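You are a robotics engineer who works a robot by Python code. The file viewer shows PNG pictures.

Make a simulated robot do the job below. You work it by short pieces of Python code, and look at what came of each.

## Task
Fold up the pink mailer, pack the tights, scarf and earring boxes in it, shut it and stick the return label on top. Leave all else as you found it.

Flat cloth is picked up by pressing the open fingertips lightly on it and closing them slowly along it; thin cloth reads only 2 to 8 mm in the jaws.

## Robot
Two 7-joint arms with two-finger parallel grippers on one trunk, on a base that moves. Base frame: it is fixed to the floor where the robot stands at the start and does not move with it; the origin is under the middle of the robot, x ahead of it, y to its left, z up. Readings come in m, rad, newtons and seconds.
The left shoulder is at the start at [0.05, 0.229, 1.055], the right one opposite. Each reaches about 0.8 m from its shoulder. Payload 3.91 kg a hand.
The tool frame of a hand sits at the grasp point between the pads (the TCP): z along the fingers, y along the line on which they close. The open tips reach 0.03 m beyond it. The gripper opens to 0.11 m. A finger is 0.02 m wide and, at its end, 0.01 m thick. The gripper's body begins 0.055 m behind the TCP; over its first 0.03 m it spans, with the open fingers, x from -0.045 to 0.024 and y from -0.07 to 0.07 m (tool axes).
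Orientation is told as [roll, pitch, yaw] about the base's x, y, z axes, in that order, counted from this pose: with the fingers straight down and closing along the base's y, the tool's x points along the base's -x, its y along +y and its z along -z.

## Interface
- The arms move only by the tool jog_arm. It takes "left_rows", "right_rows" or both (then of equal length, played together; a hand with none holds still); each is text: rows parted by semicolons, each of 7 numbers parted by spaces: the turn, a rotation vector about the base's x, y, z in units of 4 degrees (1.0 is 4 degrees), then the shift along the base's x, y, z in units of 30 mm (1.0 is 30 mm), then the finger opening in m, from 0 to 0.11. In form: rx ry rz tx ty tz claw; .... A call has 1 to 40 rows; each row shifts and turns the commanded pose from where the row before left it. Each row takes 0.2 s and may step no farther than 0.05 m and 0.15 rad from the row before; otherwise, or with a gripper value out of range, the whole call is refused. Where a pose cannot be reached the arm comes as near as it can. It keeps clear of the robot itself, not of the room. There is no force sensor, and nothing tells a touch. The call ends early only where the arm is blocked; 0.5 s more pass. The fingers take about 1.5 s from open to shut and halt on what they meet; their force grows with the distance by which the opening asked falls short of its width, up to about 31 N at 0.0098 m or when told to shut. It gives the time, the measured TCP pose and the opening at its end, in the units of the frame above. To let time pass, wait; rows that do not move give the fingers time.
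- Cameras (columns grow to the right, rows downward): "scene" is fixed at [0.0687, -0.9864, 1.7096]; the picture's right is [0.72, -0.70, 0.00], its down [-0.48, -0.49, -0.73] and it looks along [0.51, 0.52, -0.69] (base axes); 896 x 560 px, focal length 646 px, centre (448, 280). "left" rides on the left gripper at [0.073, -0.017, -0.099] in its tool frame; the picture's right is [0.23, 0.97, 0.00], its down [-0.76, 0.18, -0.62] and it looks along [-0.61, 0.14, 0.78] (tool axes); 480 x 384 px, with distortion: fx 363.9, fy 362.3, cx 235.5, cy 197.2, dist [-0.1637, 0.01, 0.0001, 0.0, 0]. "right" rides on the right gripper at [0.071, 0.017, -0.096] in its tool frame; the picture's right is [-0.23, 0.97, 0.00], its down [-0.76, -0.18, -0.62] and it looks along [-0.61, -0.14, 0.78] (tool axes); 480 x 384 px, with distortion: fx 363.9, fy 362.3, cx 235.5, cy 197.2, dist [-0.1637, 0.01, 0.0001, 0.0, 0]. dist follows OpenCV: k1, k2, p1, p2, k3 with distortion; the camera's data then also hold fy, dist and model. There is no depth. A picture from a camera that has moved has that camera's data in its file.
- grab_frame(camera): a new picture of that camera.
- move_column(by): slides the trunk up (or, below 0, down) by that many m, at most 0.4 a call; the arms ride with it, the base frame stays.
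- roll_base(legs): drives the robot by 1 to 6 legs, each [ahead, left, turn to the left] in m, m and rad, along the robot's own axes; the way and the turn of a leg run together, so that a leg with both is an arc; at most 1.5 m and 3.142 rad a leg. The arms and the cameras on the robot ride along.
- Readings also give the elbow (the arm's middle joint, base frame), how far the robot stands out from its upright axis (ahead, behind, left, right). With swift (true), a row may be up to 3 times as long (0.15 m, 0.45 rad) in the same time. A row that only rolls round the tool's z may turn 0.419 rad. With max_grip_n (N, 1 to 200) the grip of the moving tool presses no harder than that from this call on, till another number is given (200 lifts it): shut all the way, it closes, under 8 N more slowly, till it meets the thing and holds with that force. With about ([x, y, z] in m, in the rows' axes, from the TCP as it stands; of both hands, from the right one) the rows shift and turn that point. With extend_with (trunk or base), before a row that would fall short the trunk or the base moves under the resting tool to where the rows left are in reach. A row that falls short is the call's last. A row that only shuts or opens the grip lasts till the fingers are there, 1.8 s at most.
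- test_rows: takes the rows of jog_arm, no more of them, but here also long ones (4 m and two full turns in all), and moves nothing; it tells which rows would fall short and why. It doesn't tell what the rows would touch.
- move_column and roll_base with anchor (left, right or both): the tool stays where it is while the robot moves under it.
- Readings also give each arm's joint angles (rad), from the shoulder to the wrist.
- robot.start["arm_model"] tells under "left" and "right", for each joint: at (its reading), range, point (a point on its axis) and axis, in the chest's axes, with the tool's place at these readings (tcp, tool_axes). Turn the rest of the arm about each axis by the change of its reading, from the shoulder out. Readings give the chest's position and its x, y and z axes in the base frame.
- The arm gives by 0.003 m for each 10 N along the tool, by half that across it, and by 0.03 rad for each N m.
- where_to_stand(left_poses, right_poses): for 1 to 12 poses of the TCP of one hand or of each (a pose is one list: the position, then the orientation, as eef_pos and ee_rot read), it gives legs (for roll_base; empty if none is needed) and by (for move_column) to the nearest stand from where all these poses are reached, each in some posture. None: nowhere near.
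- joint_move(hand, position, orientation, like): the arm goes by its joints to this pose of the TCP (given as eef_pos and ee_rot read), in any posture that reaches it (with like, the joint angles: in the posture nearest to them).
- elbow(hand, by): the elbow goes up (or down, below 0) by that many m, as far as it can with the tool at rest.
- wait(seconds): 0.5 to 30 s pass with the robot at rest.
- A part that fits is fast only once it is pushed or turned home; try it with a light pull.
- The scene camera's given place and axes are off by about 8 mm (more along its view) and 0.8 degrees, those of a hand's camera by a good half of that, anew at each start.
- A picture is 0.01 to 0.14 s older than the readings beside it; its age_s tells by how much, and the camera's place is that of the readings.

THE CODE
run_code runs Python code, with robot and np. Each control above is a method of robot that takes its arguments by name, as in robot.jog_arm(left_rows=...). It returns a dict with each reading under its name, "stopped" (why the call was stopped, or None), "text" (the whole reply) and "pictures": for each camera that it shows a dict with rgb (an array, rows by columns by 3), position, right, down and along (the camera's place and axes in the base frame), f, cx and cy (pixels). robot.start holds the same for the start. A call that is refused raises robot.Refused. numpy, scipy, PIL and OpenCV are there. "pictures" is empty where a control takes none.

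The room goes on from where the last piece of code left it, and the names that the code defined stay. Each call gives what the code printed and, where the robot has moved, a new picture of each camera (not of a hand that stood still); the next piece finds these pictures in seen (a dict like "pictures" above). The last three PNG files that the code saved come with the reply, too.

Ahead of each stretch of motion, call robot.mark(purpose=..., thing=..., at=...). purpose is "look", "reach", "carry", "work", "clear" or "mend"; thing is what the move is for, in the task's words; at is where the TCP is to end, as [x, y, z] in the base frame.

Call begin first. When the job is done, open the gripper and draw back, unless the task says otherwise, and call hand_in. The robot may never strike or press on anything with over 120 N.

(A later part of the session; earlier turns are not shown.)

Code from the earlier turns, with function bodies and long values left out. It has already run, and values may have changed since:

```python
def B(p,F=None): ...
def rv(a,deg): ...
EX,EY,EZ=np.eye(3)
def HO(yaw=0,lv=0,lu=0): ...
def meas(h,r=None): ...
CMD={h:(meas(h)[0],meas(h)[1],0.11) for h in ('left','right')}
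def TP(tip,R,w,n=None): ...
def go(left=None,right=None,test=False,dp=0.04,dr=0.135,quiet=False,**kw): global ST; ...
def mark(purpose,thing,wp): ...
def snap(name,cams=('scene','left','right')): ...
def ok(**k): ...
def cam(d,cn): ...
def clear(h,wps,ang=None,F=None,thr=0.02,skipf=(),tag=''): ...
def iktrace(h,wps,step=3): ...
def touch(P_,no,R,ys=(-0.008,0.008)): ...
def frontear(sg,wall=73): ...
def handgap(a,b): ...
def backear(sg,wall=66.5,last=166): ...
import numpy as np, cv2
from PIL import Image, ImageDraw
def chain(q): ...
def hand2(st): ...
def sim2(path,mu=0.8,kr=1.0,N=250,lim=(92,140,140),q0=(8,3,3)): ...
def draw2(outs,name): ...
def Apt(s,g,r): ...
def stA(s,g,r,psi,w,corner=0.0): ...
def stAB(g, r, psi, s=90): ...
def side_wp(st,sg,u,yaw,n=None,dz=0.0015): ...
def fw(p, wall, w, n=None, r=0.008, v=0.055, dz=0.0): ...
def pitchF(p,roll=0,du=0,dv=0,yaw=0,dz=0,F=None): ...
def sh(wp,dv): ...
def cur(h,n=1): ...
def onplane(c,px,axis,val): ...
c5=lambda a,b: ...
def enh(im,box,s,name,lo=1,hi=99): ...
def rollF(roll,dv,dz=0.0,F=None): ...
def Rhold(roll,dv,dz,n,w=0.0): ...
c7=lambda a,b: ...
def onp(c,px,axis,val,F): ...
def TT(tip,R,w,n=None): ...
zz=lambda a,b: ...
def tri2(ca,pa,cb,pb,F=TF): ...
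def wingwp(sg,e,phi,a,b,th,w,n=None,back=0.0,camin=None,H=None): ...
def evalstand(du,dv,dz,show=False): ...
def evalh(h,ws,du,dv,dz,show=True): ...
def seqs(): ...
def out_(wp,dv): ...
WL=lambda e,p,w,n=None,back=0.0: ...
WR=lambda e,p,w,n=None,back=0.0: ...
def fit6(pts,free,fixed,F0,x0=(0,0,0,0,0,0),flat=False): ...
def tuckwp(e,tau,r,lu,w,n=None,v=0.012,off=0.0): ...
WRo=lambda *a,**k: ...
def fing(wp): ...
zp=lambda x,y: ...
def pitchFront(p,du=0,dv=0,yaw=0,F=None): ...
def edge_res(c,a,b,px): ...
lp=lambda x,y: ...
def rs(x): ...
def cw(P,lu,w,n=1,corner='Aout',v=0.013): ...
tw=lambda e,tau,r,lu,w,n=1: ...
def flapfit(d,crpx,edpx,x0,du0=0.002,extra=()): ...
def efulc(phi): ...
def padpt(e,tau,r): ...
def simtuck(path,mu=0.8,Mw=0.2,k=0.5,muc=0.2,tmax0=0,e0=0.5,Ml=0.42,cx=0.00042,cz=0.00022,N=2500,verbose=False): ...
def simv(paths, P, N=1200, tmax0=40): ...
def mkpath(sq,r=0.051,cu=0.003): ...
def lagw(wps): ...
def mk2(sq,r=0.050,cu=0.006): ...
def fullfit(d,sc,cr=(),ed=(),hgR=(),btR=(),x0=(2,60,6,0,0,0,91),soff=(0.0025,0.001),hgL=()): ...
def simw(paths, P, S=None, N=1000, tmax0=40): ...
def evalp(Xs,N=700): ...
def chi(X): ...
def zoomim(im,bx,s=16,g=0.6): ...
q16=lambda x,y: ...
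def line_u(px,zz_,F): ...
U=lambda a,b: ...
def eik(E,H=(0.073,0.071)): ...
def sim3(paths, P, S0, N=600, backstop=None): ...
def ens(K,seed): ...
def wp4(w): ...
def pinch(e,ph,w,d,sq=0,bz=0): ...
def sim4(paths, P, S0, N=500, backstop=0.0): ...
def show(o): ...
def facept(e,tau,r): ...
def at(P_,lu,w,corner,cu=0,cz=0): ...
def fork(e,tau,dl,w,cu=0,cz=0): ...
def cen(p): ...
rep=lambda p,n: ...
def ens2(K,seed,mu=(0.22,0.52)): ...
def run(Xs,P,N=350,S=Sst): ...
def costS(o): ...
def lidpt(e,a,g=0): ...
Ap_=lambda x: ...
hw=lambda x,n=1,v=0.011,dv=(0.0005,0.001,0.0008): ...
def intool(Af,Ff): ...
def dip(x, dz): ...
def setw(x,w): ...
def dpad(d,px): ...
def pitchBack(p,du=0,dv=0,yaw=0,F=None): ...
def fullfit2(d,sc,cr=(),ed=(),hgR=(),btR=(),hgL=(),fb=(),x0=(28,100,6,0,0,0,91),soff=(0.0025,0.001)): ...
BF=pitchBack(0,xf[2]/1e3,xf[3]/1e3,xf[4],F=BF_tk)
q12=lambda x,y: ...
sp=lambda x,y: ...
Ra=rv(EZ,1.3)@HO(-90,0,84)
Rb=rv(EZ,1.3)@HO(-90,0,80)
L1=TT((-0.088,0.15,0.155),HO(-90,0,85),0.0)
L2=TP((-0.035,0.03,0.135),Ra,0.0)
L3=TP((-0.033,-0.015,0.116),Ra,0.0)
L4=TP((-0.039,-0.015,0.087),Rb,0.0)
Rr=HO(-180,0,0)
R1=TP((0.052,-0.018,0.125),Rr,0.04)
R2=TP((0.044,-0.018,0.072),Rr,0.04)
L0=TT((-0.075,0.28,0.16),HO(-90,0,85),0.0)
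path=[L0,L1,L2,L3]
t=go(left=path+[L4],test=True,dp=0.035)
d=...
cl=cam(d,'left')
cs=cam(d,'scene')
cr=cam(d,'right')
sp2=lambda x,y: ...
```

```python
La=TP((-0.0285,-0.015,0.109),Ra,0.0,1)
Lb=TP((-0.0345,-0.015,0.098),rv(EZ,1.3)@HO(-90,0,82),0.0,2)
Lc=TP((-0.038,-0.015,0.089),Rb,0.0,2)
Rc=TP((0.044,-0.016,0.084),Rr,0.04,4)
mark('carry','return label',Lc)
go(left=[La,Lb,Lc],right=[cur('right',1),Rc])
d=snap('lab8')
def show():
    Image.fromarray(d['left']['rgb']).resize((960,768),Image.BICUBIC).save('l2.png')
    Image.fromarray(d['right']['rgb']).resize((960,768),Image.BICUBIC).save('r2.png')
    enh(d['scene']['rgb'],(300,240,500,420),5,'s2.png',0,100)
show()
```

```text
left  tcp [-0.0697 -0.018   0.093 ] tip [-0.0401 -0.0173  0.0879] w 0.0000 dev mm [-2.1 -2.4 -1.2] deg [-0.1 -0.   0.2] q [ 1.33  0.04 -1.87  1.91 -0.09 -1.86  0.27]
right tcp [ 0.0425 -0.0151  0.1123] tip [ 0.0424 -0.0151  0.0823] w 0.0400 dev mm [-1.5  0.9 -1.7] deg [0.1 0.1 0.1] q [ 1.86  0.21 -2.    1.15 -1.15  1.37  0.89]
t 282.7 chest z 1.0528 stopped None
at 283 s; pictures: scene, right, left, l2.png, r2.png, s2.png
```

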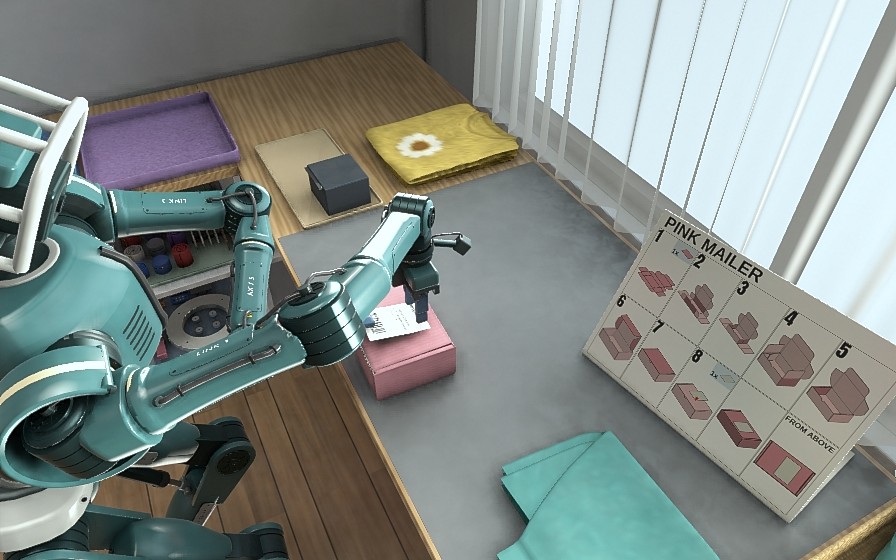

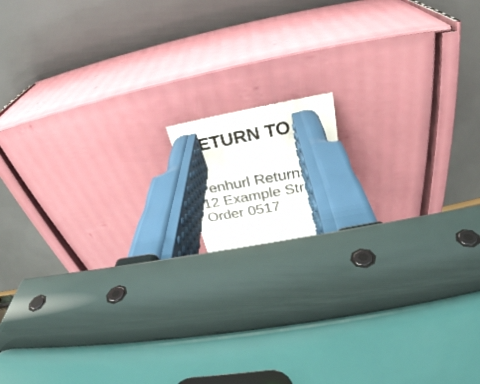

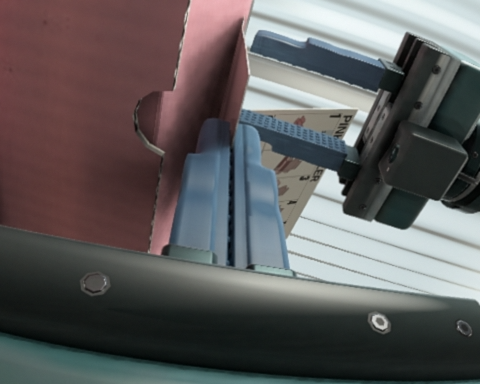

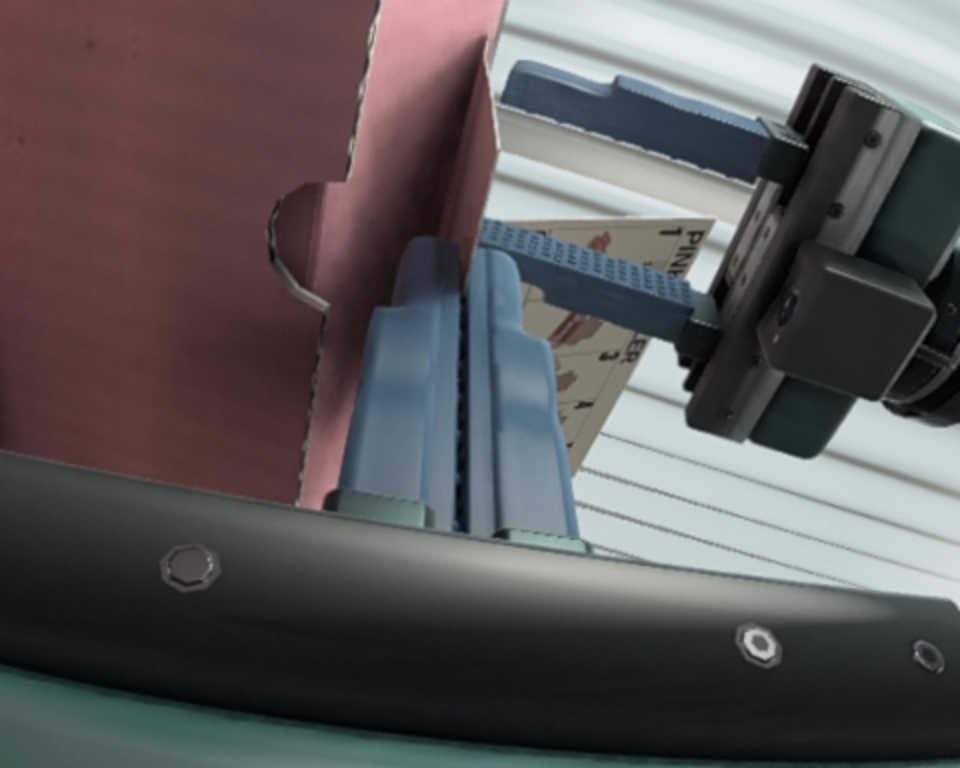

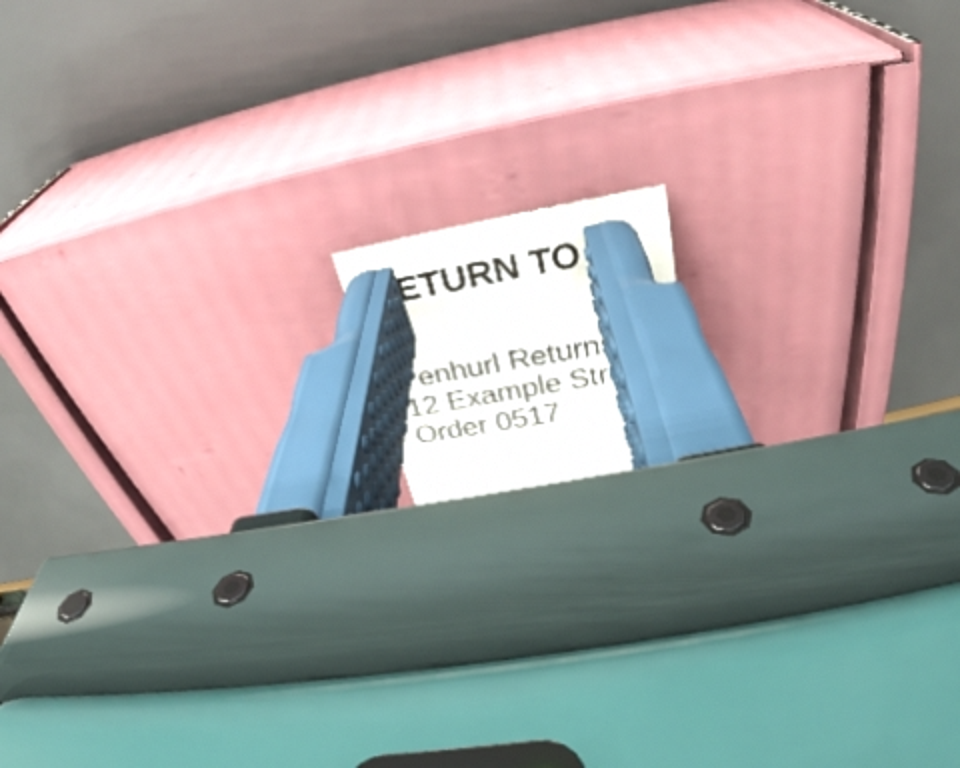

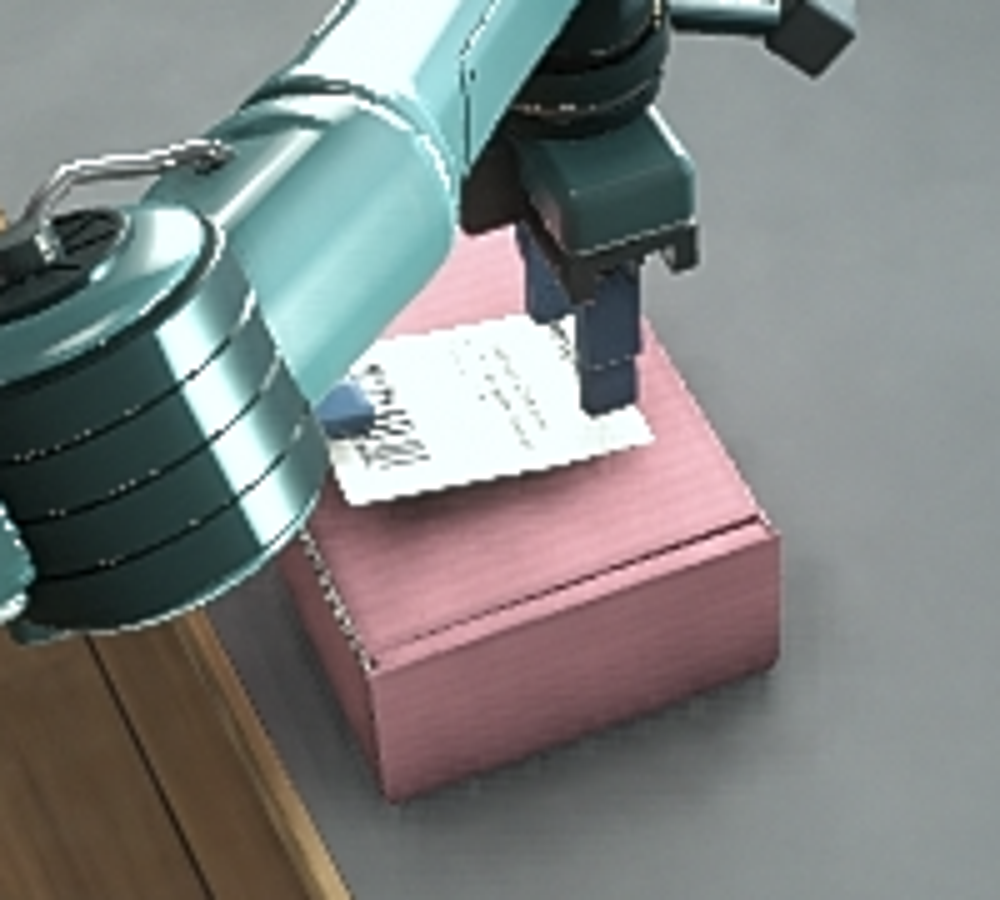

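```python
cr=cam(d,'right')
print([np.round(onp(cr,lp(*p),2,0.072,BF),4) for p in ((665,184),(332,253),(870,66),(412,503))])
Rp=TP((0.044,-0.0175,0.0705),Rr,0.04,3)
mark('work','return label',Rp)
go(right=[Rp])
d=snap('lab9'); show()
```

```text
[array([ 0.0543, -0.0547,  0.072 ]), array([0.0543, 0.0207, 0.072 ]), array([ 0.0729, -0.1003,  0.072 ]), array([-0.0287,  0.0255,  0.072 ])]
left  tcp [-0.0695 -0.018   0.0931] tip [-0.0399 -0.0172  0.088 ] w 0.0000 dev mm [-1.9 -2.3 -1.1] deg [-0.1 -0.   0.2] q [ 1.33  0.04 -1.87  1.91 -0.09 -1.86  0.27]
right tcp [ 0.0414 -0.0186  0.1042] tip [ 0.0414 -0.0186  0.0742] w 0.0400 dev mm [-2.6 -1.1  3.7] deg [ 0.1 -0.1  0.1] q [ 1.85  0.22 -2.    1.16 -1.16  1.35  0.89]
t 283.4 chest z 1.0529 stopped None
at 283 s; pictures: scene, right, l2.png, r2.png, s2.png
```

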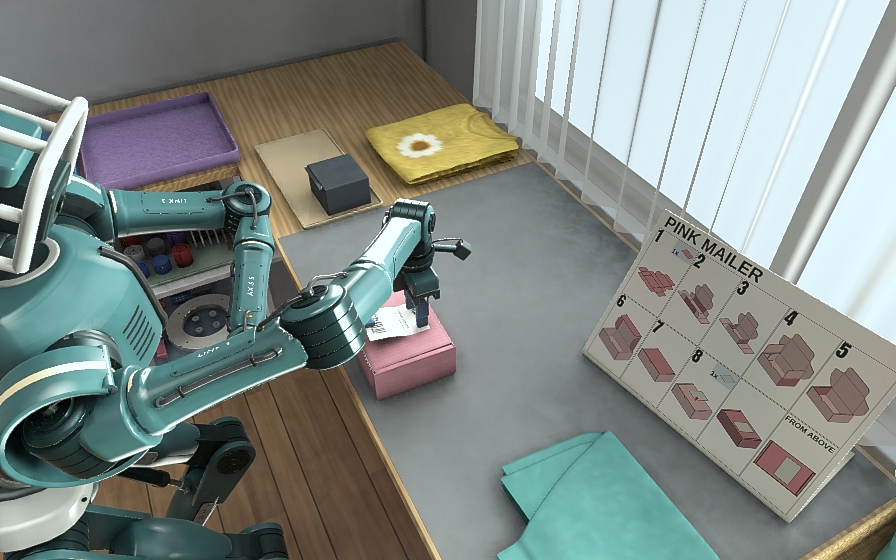

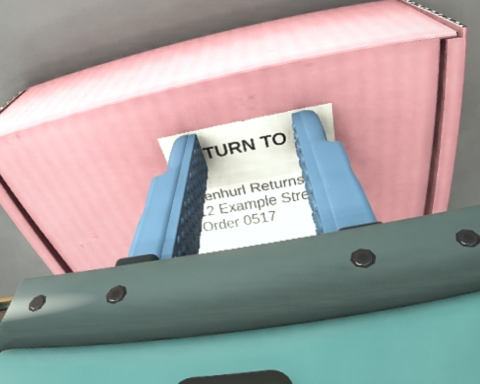

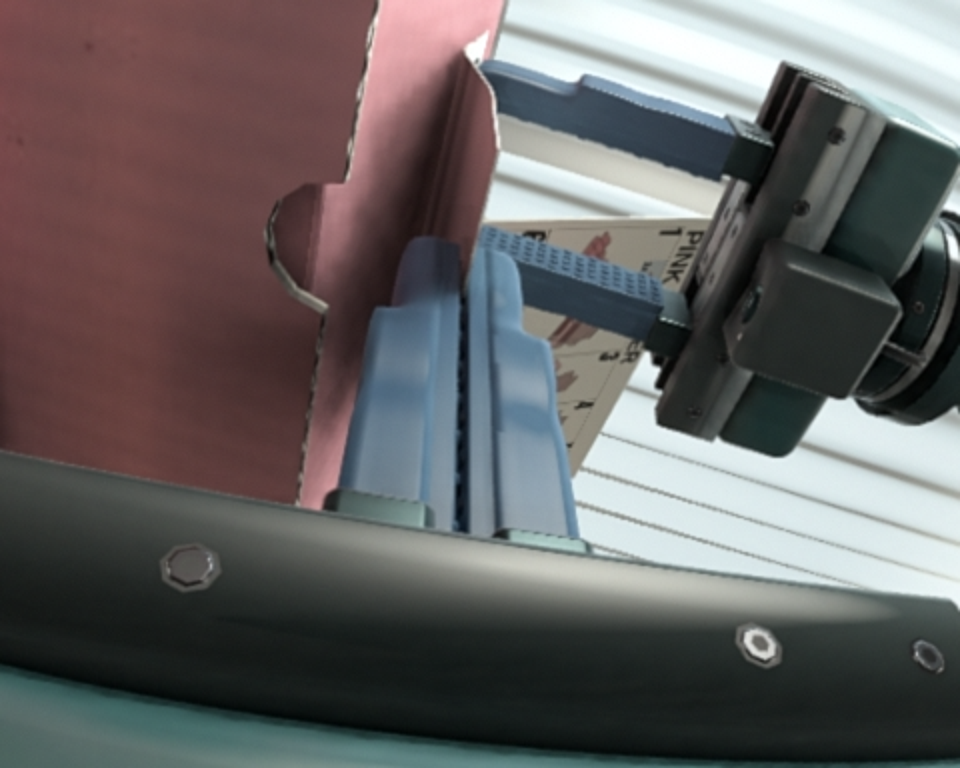

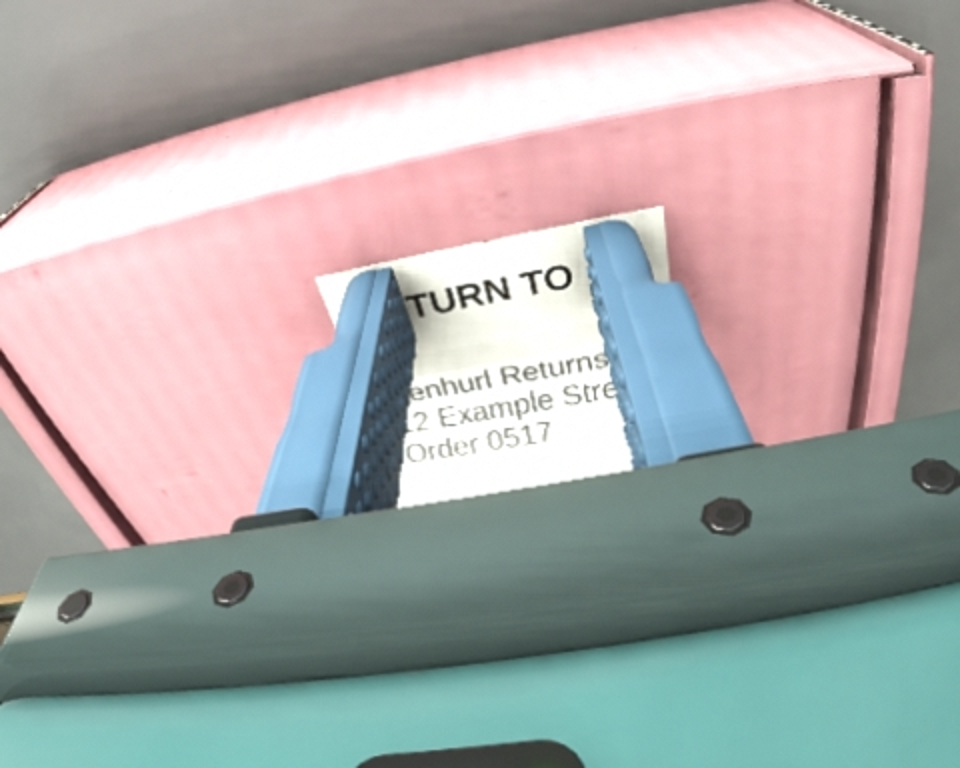

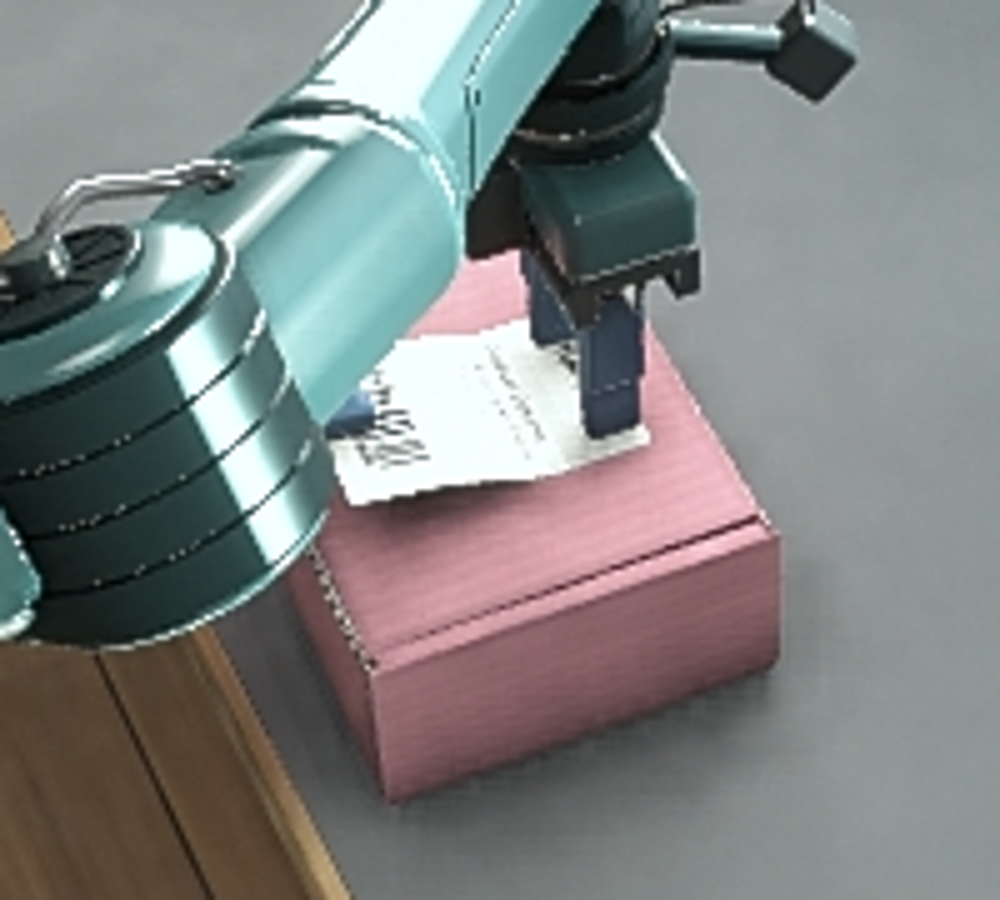

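```python
Ld=TP((-0.038,-0.015,0.0915),Rb,0.008,2)
Le=TP((-0.066,-0.015,0.0945),Rb,0.008,3)
Lf=TP((-0.105,-0.012,0.100),Rb,0.008,2)
mark('clear','return label',Lf)
go(left=[Ld,Le,Lf])
d=snap('lab10'); show()
```

```text
left  tcp [-0.1387 -0.0143  0.1062] tip [-0.1092 -0.0137  0.101 ] w 0.0083 dev mm [-4.2 -1.6  1. ] deg [-0.   0.1 -0.1] q [ 0.99  0.05 -1.69  2.09 -0.45 -2.01 -0.1 ]
right tcp [ 0.0413 -0.0186  0.1041] tip [ 0.0414 -0.0186  0.0741] w 0.0399 dev mm [-2.7 -1.1  3.6] deg [ 0.  -0.2  0.1] q [ 1.85  0.22 -2.    1.16 -1.17  1.35  0.89]
t 285.4 chest z 1.0532 stopped None
at 285 s; pictures: scene, left, l2.png, r2.png, s2.png
```

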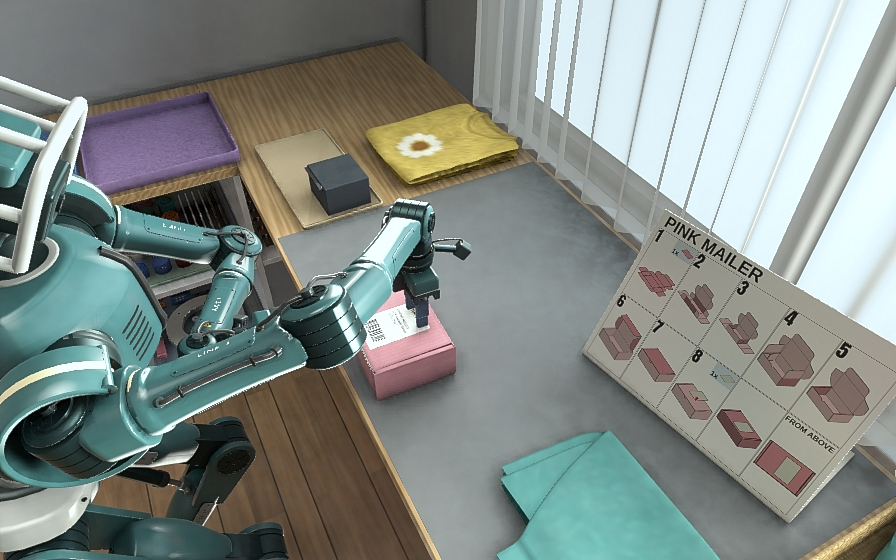

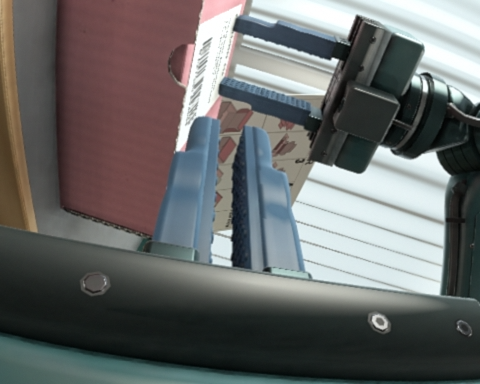

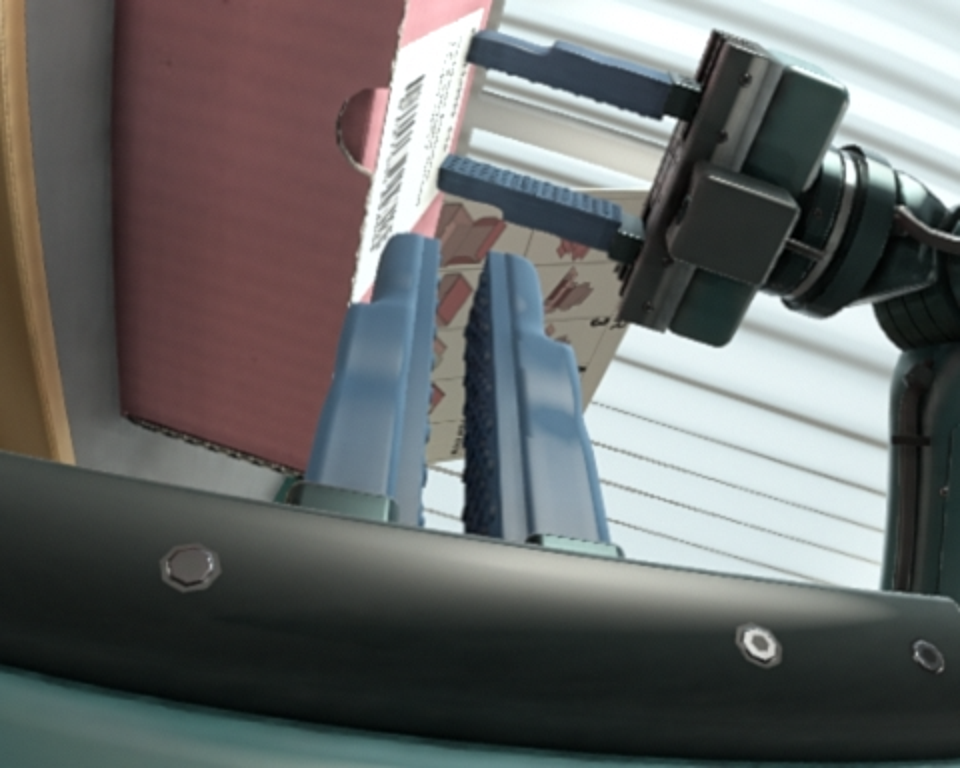

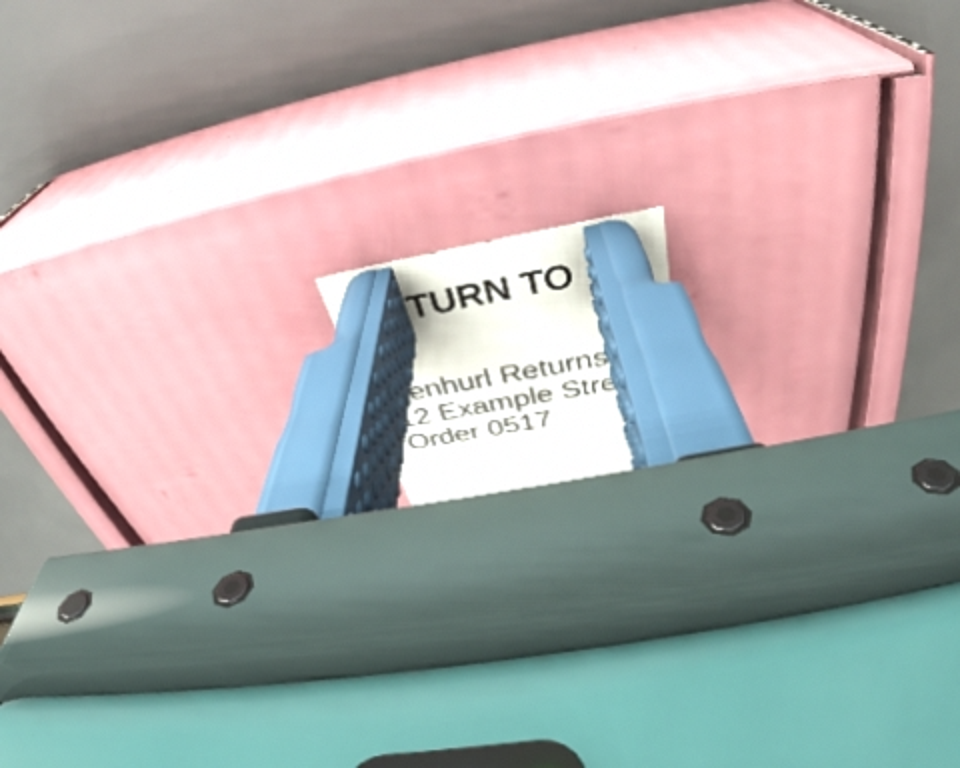

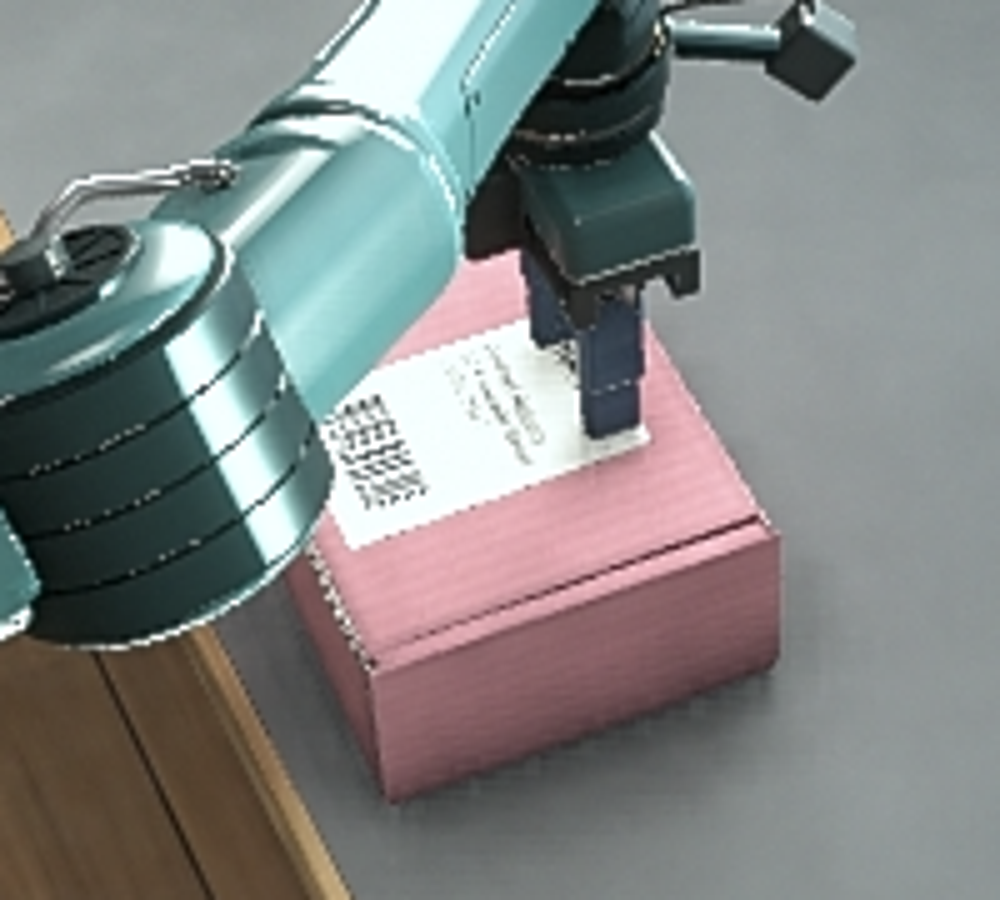

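```python
def dab(u0,u1,v=-0.0165,zc=0.0705):
    return [TP((u0,v,0.086),Rr,0.04,2),TP((u1,v,0.086),Rr,0.04,1),TP((u1,v,0.079),Rr,0.04,1),TP((u1,v,zc),Rr,0.04,2),TP((u1,v,zc),Rr,0.04,1)]
wps=dab(0.044,0.013)
print(handgap(CMD['left'],TP((-0.048,-0.017,0.072),Rr,0.04)))
mark('work','return label',wps[-1])
go(right=wps)
d=snap('lab11'); show()
```

```text
(np.float64(0.045), 'tip+1', 'fin-1')
left  tcp [-0.1386 -0.0146  0.1063] tip [-0.1091 -0.0139  0.1011] w 0.0083 dev mm [-4.1 -1.9  1.1] deg [-0.1  0.1 -0.1] q [ 1.    0.05 -1.69  2.09 -0.46 -2.01 -0.09]
right tcp [ 0.0112 -0.0177  0.1025] tip [ 0.0113 -0.0176  0.0725] w 0.0399 dev mm [-1.8 -1.2  2. ] deg [ 0.1 -0.2  0.1] q [ 1.89  0.28 -2.01  1.34 -1.18  1.32  1.  ]
t 286.9 chest z 1.0533 stopped None
at 287 s; pictures: scene, right, l2.png, r2.png, s2.png
```

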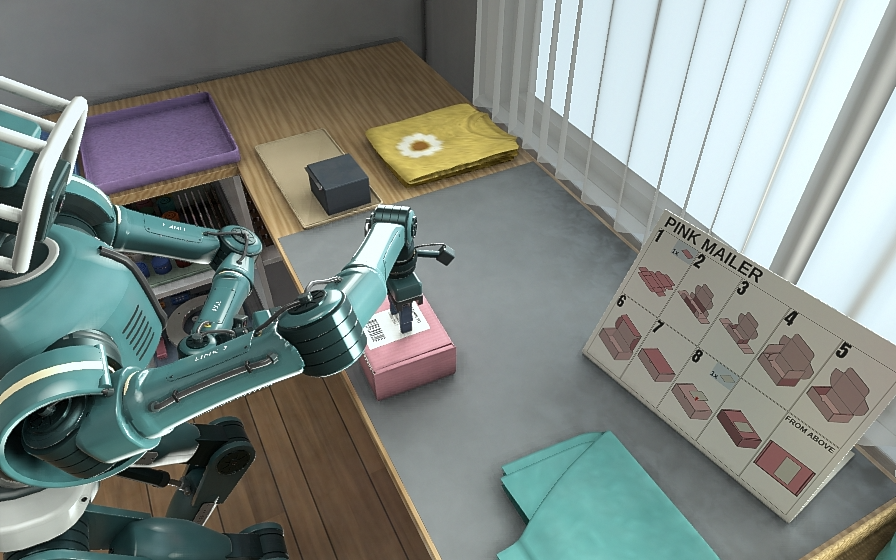

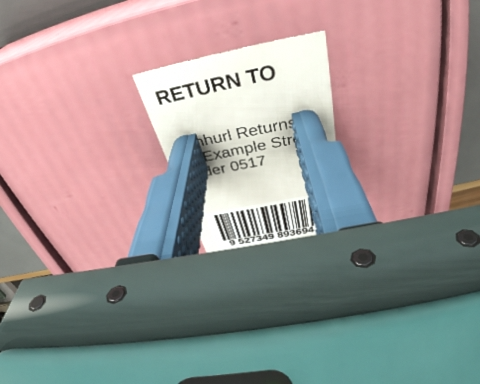

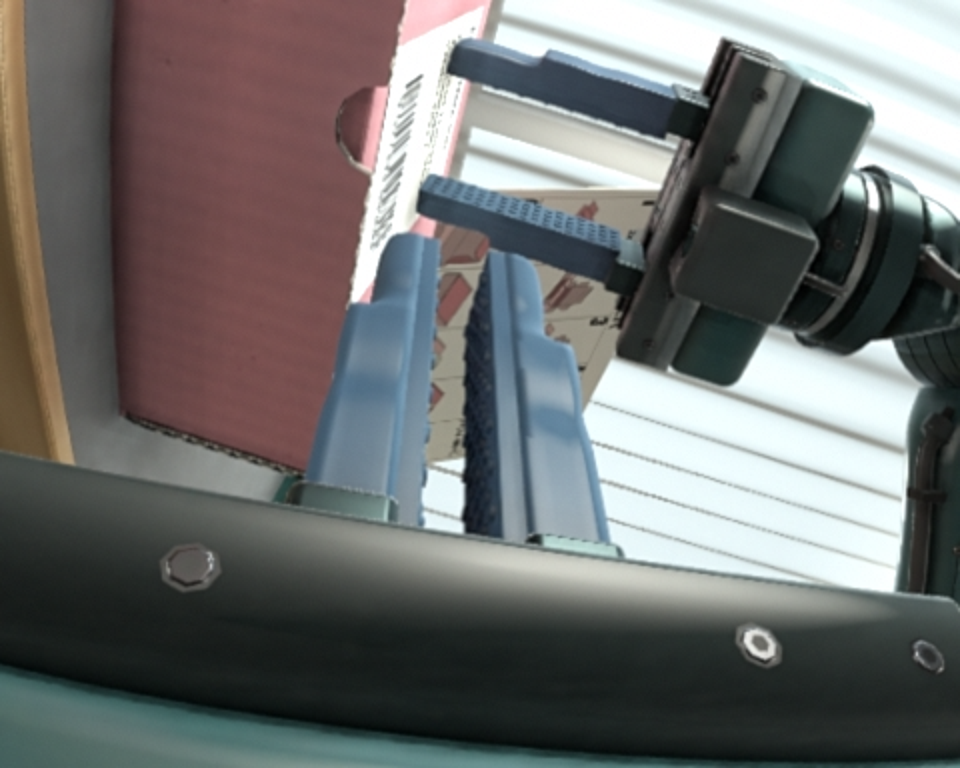

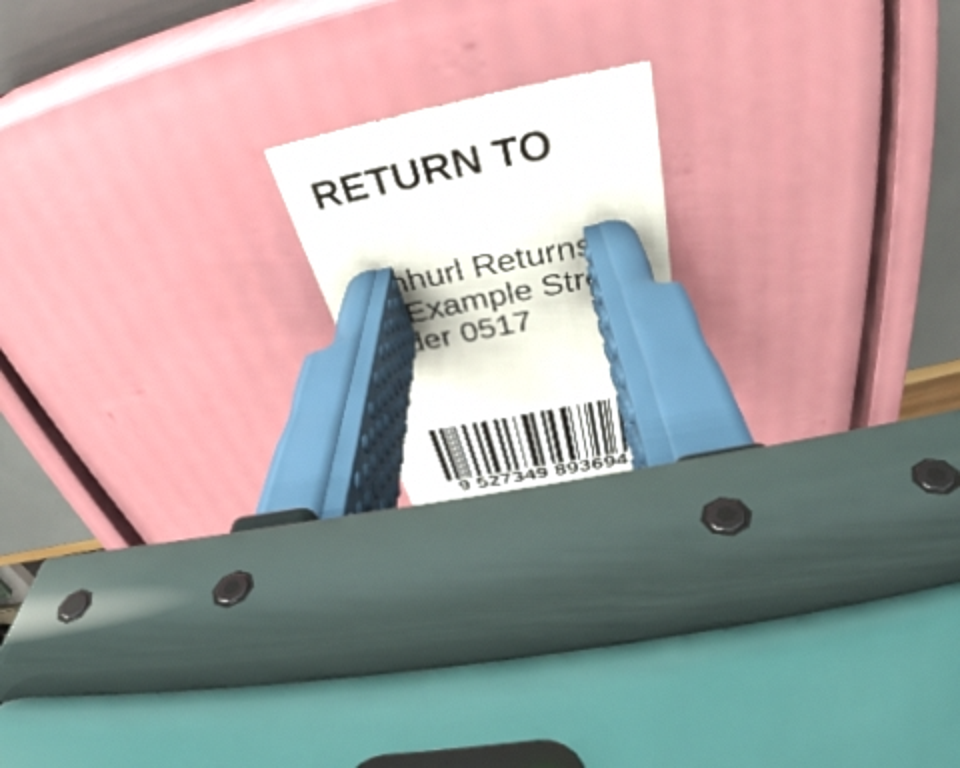

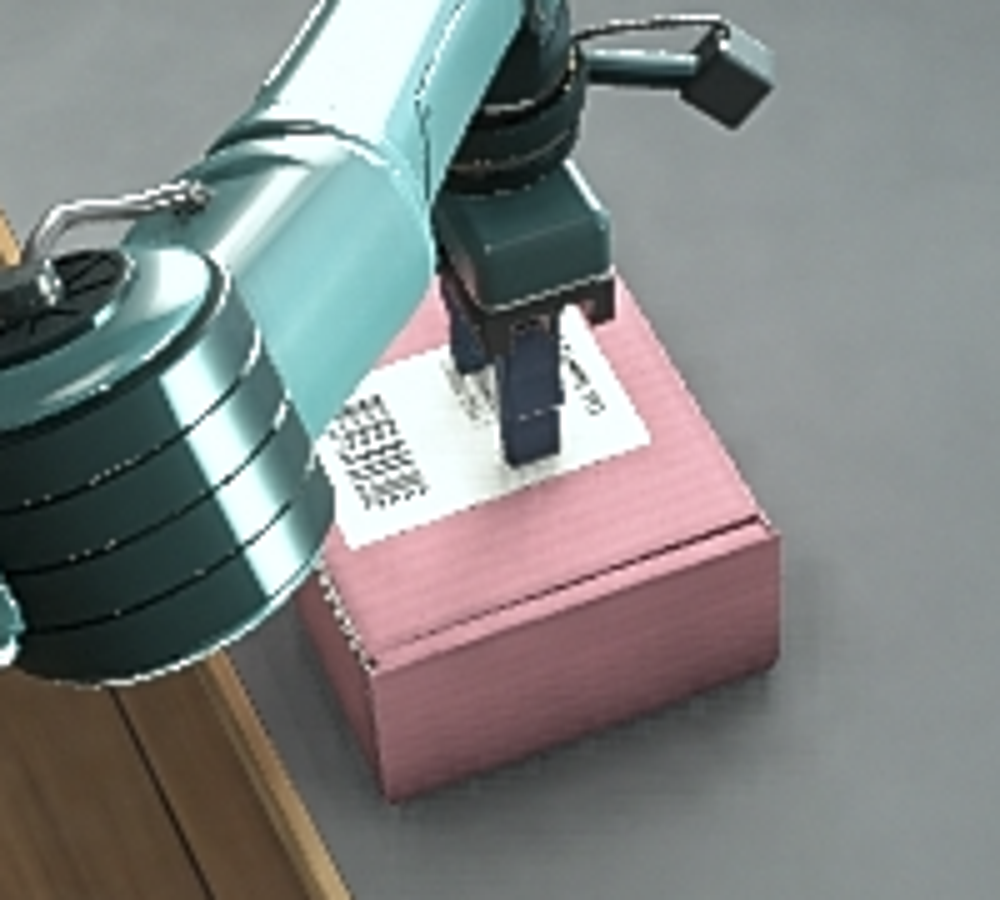

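```python
wps=dab(0.013,-0.016,zc=0.0682)
mark('work','return label',wps[-1])
go(right=wps)
d=snap('lab12')
dz=B(meas('right')[0])[2]-B(CMD['right'][0])[2]; print(dz)
Image.fromarray(d['left']['rgb']).resize((960,768),Image.BICUBIC).save('l2.png')
```

```text
left  tcp [-0.1387 -0.0146  0.1063] tip [-0.1092 -0.014   0.1011] w 0.0083 dev mm [-4.2 -1.9  1.1] deg [-0.1  0.1 -0.1] q [ 0.99  0.05 -1.7   2.08 -0.46 -2.01 -0.09]
right tcp [-0.0165 -0.0174  0.1007] tip [-0.0164 -0.0174  0.0707] w 0.0400 dev mm [-0.5 -0.9  2.5] deg [ 0.  -0.3  0.1] q [ 1.93  0.31 -2.03  1.48 -1.19  1.28  1.09]
t 288.5 chest z 1.0552 stopped None
0.0025413316177712586
at 289 s; pictures: scene, right, l2.png
```

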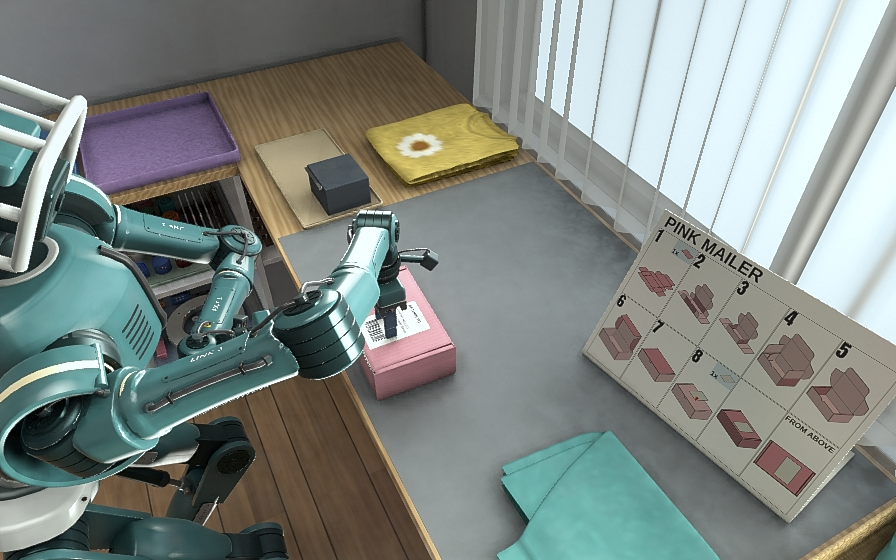

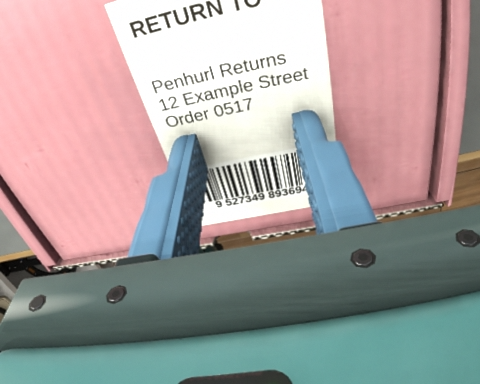

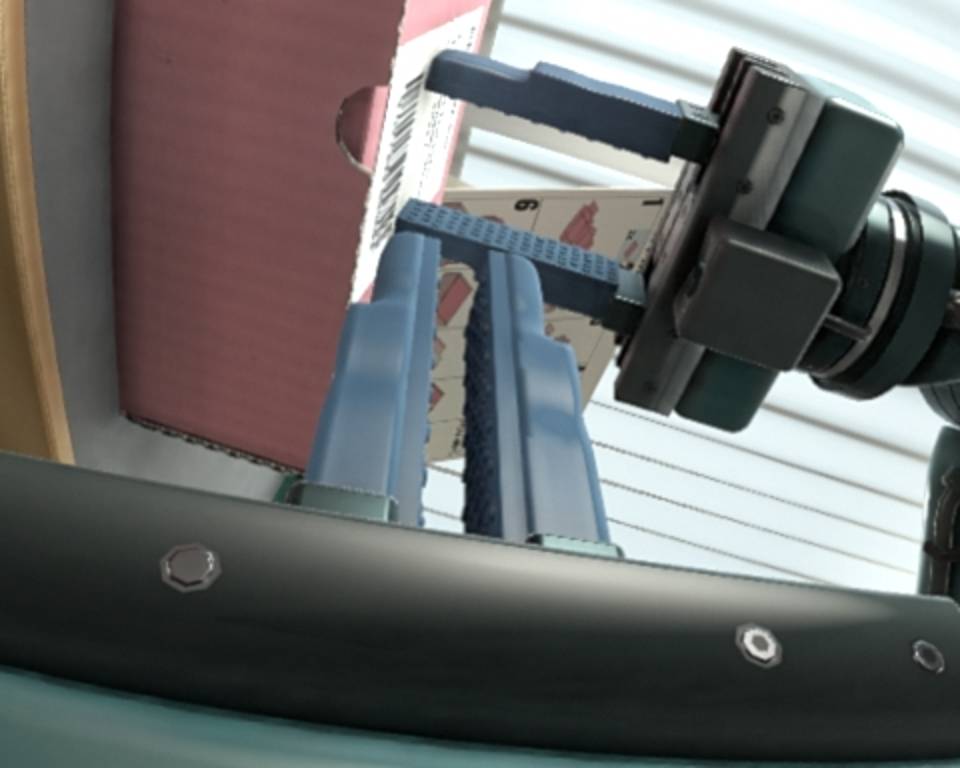

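```python
wps=dab(-0.016,-0.047,zc=0.0665)
mark('work','return label',wps[-1])
go(right=wps)
d=snap('lab13')
Image.fromarray(d['left']['rgb']).resize((960,768),Image.BICUBIC).save('l2.png')
Image.fromarray(d['right']['rgb']).resize((960,768),Image.BICUBIC).save('r2.png')
```

```text
left  tcp [-0.1388 -0.0146  0.1065] tip [-0.1093 -0.014   0.1013] w 0.0083 dev mm [-4.3 -2.   1.3] deg [-0.1  0.1 -0.1] q [ 0.99  0.05 -1.7   2.08 -0.46 -2.01 -0.09]
right tcp [-0.0476 -0.0173  0.0998] tip [-0.0475 -0.0173  0.0698] w 0.0400 dev mm [-0.6 -0.8  3.3] deg [ 0.1 -0.3  0.1] q [ 1.96  0.35 -2.03  1.62 -1.21  1.25  1.19]
t 290.0 chest z 1.0552 stopped None
at 290 s; pictures: scene, right, l2.png, r2.png
```

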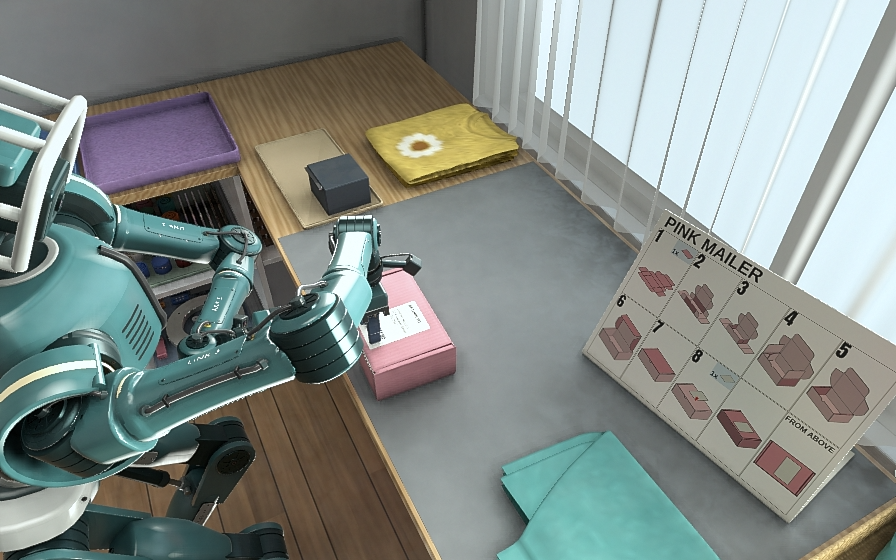

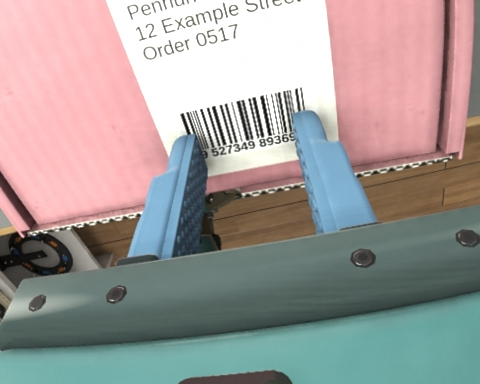

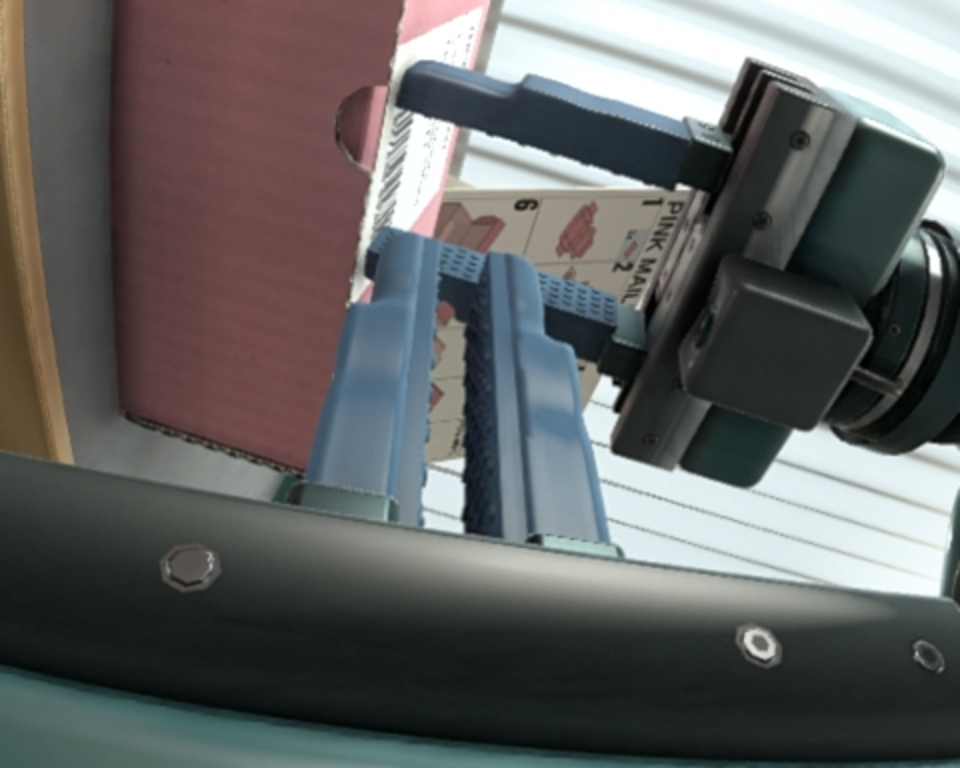

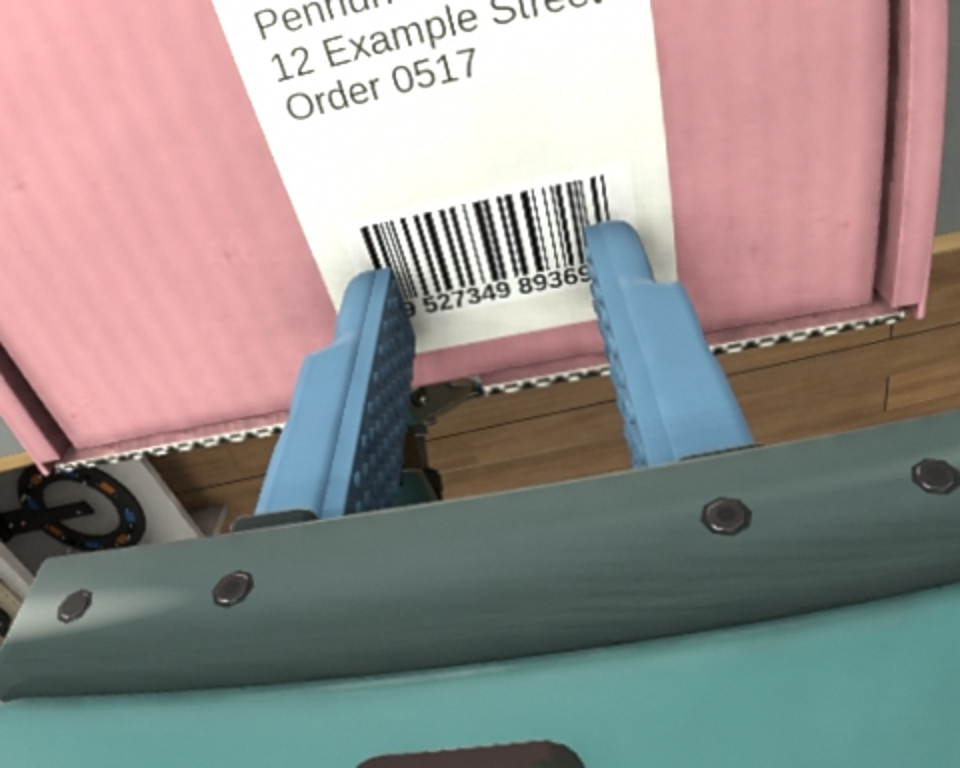

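```python
Ru=TP((-0.047,-0.0165,0.095),Rr,0.04,2)
Rv=TP((-0.035,-0.03,0.15),Rr,0.07)
Rw=TP((0.0,-0.07,0.235),HO(-180,-10,5),0.09)
if ok(right=[Ru,Rv,Rw]):
    mark('clear','return label',Rw)
    go(right=[Ru,Rv,Rw],dp=0.03)
    d=snap('fin1'); show()
```

```text
7 rows: every row is in reach
left  tcp [-0.1382 -0.0144  0.106 ] tip [-0.1087 -0.0138  0.1008] w 0.0083 dev mm [-3.7 -1.8  0.8] deg [-0.1  0.1 -0.1] q [ 0.99  0.05 -1.69  2.09 -0.46 -2.01 -0.09]
right tcp [-0.0044 -0.077   0.2657] tip [-0.0019 -0.0718  0.2363] w 0.0903 dev mm [-1.8 -1.8  1.3] deg [-0.1  0.2  0.3] q [ 2.15  0.55 -1.86  1.46 -1.05  1.46  0.9 ]
t 292.1 chest z 1.054 stopped None
at 292 s; pictures: scene, right, l2.png, r2.png, s2.png
```

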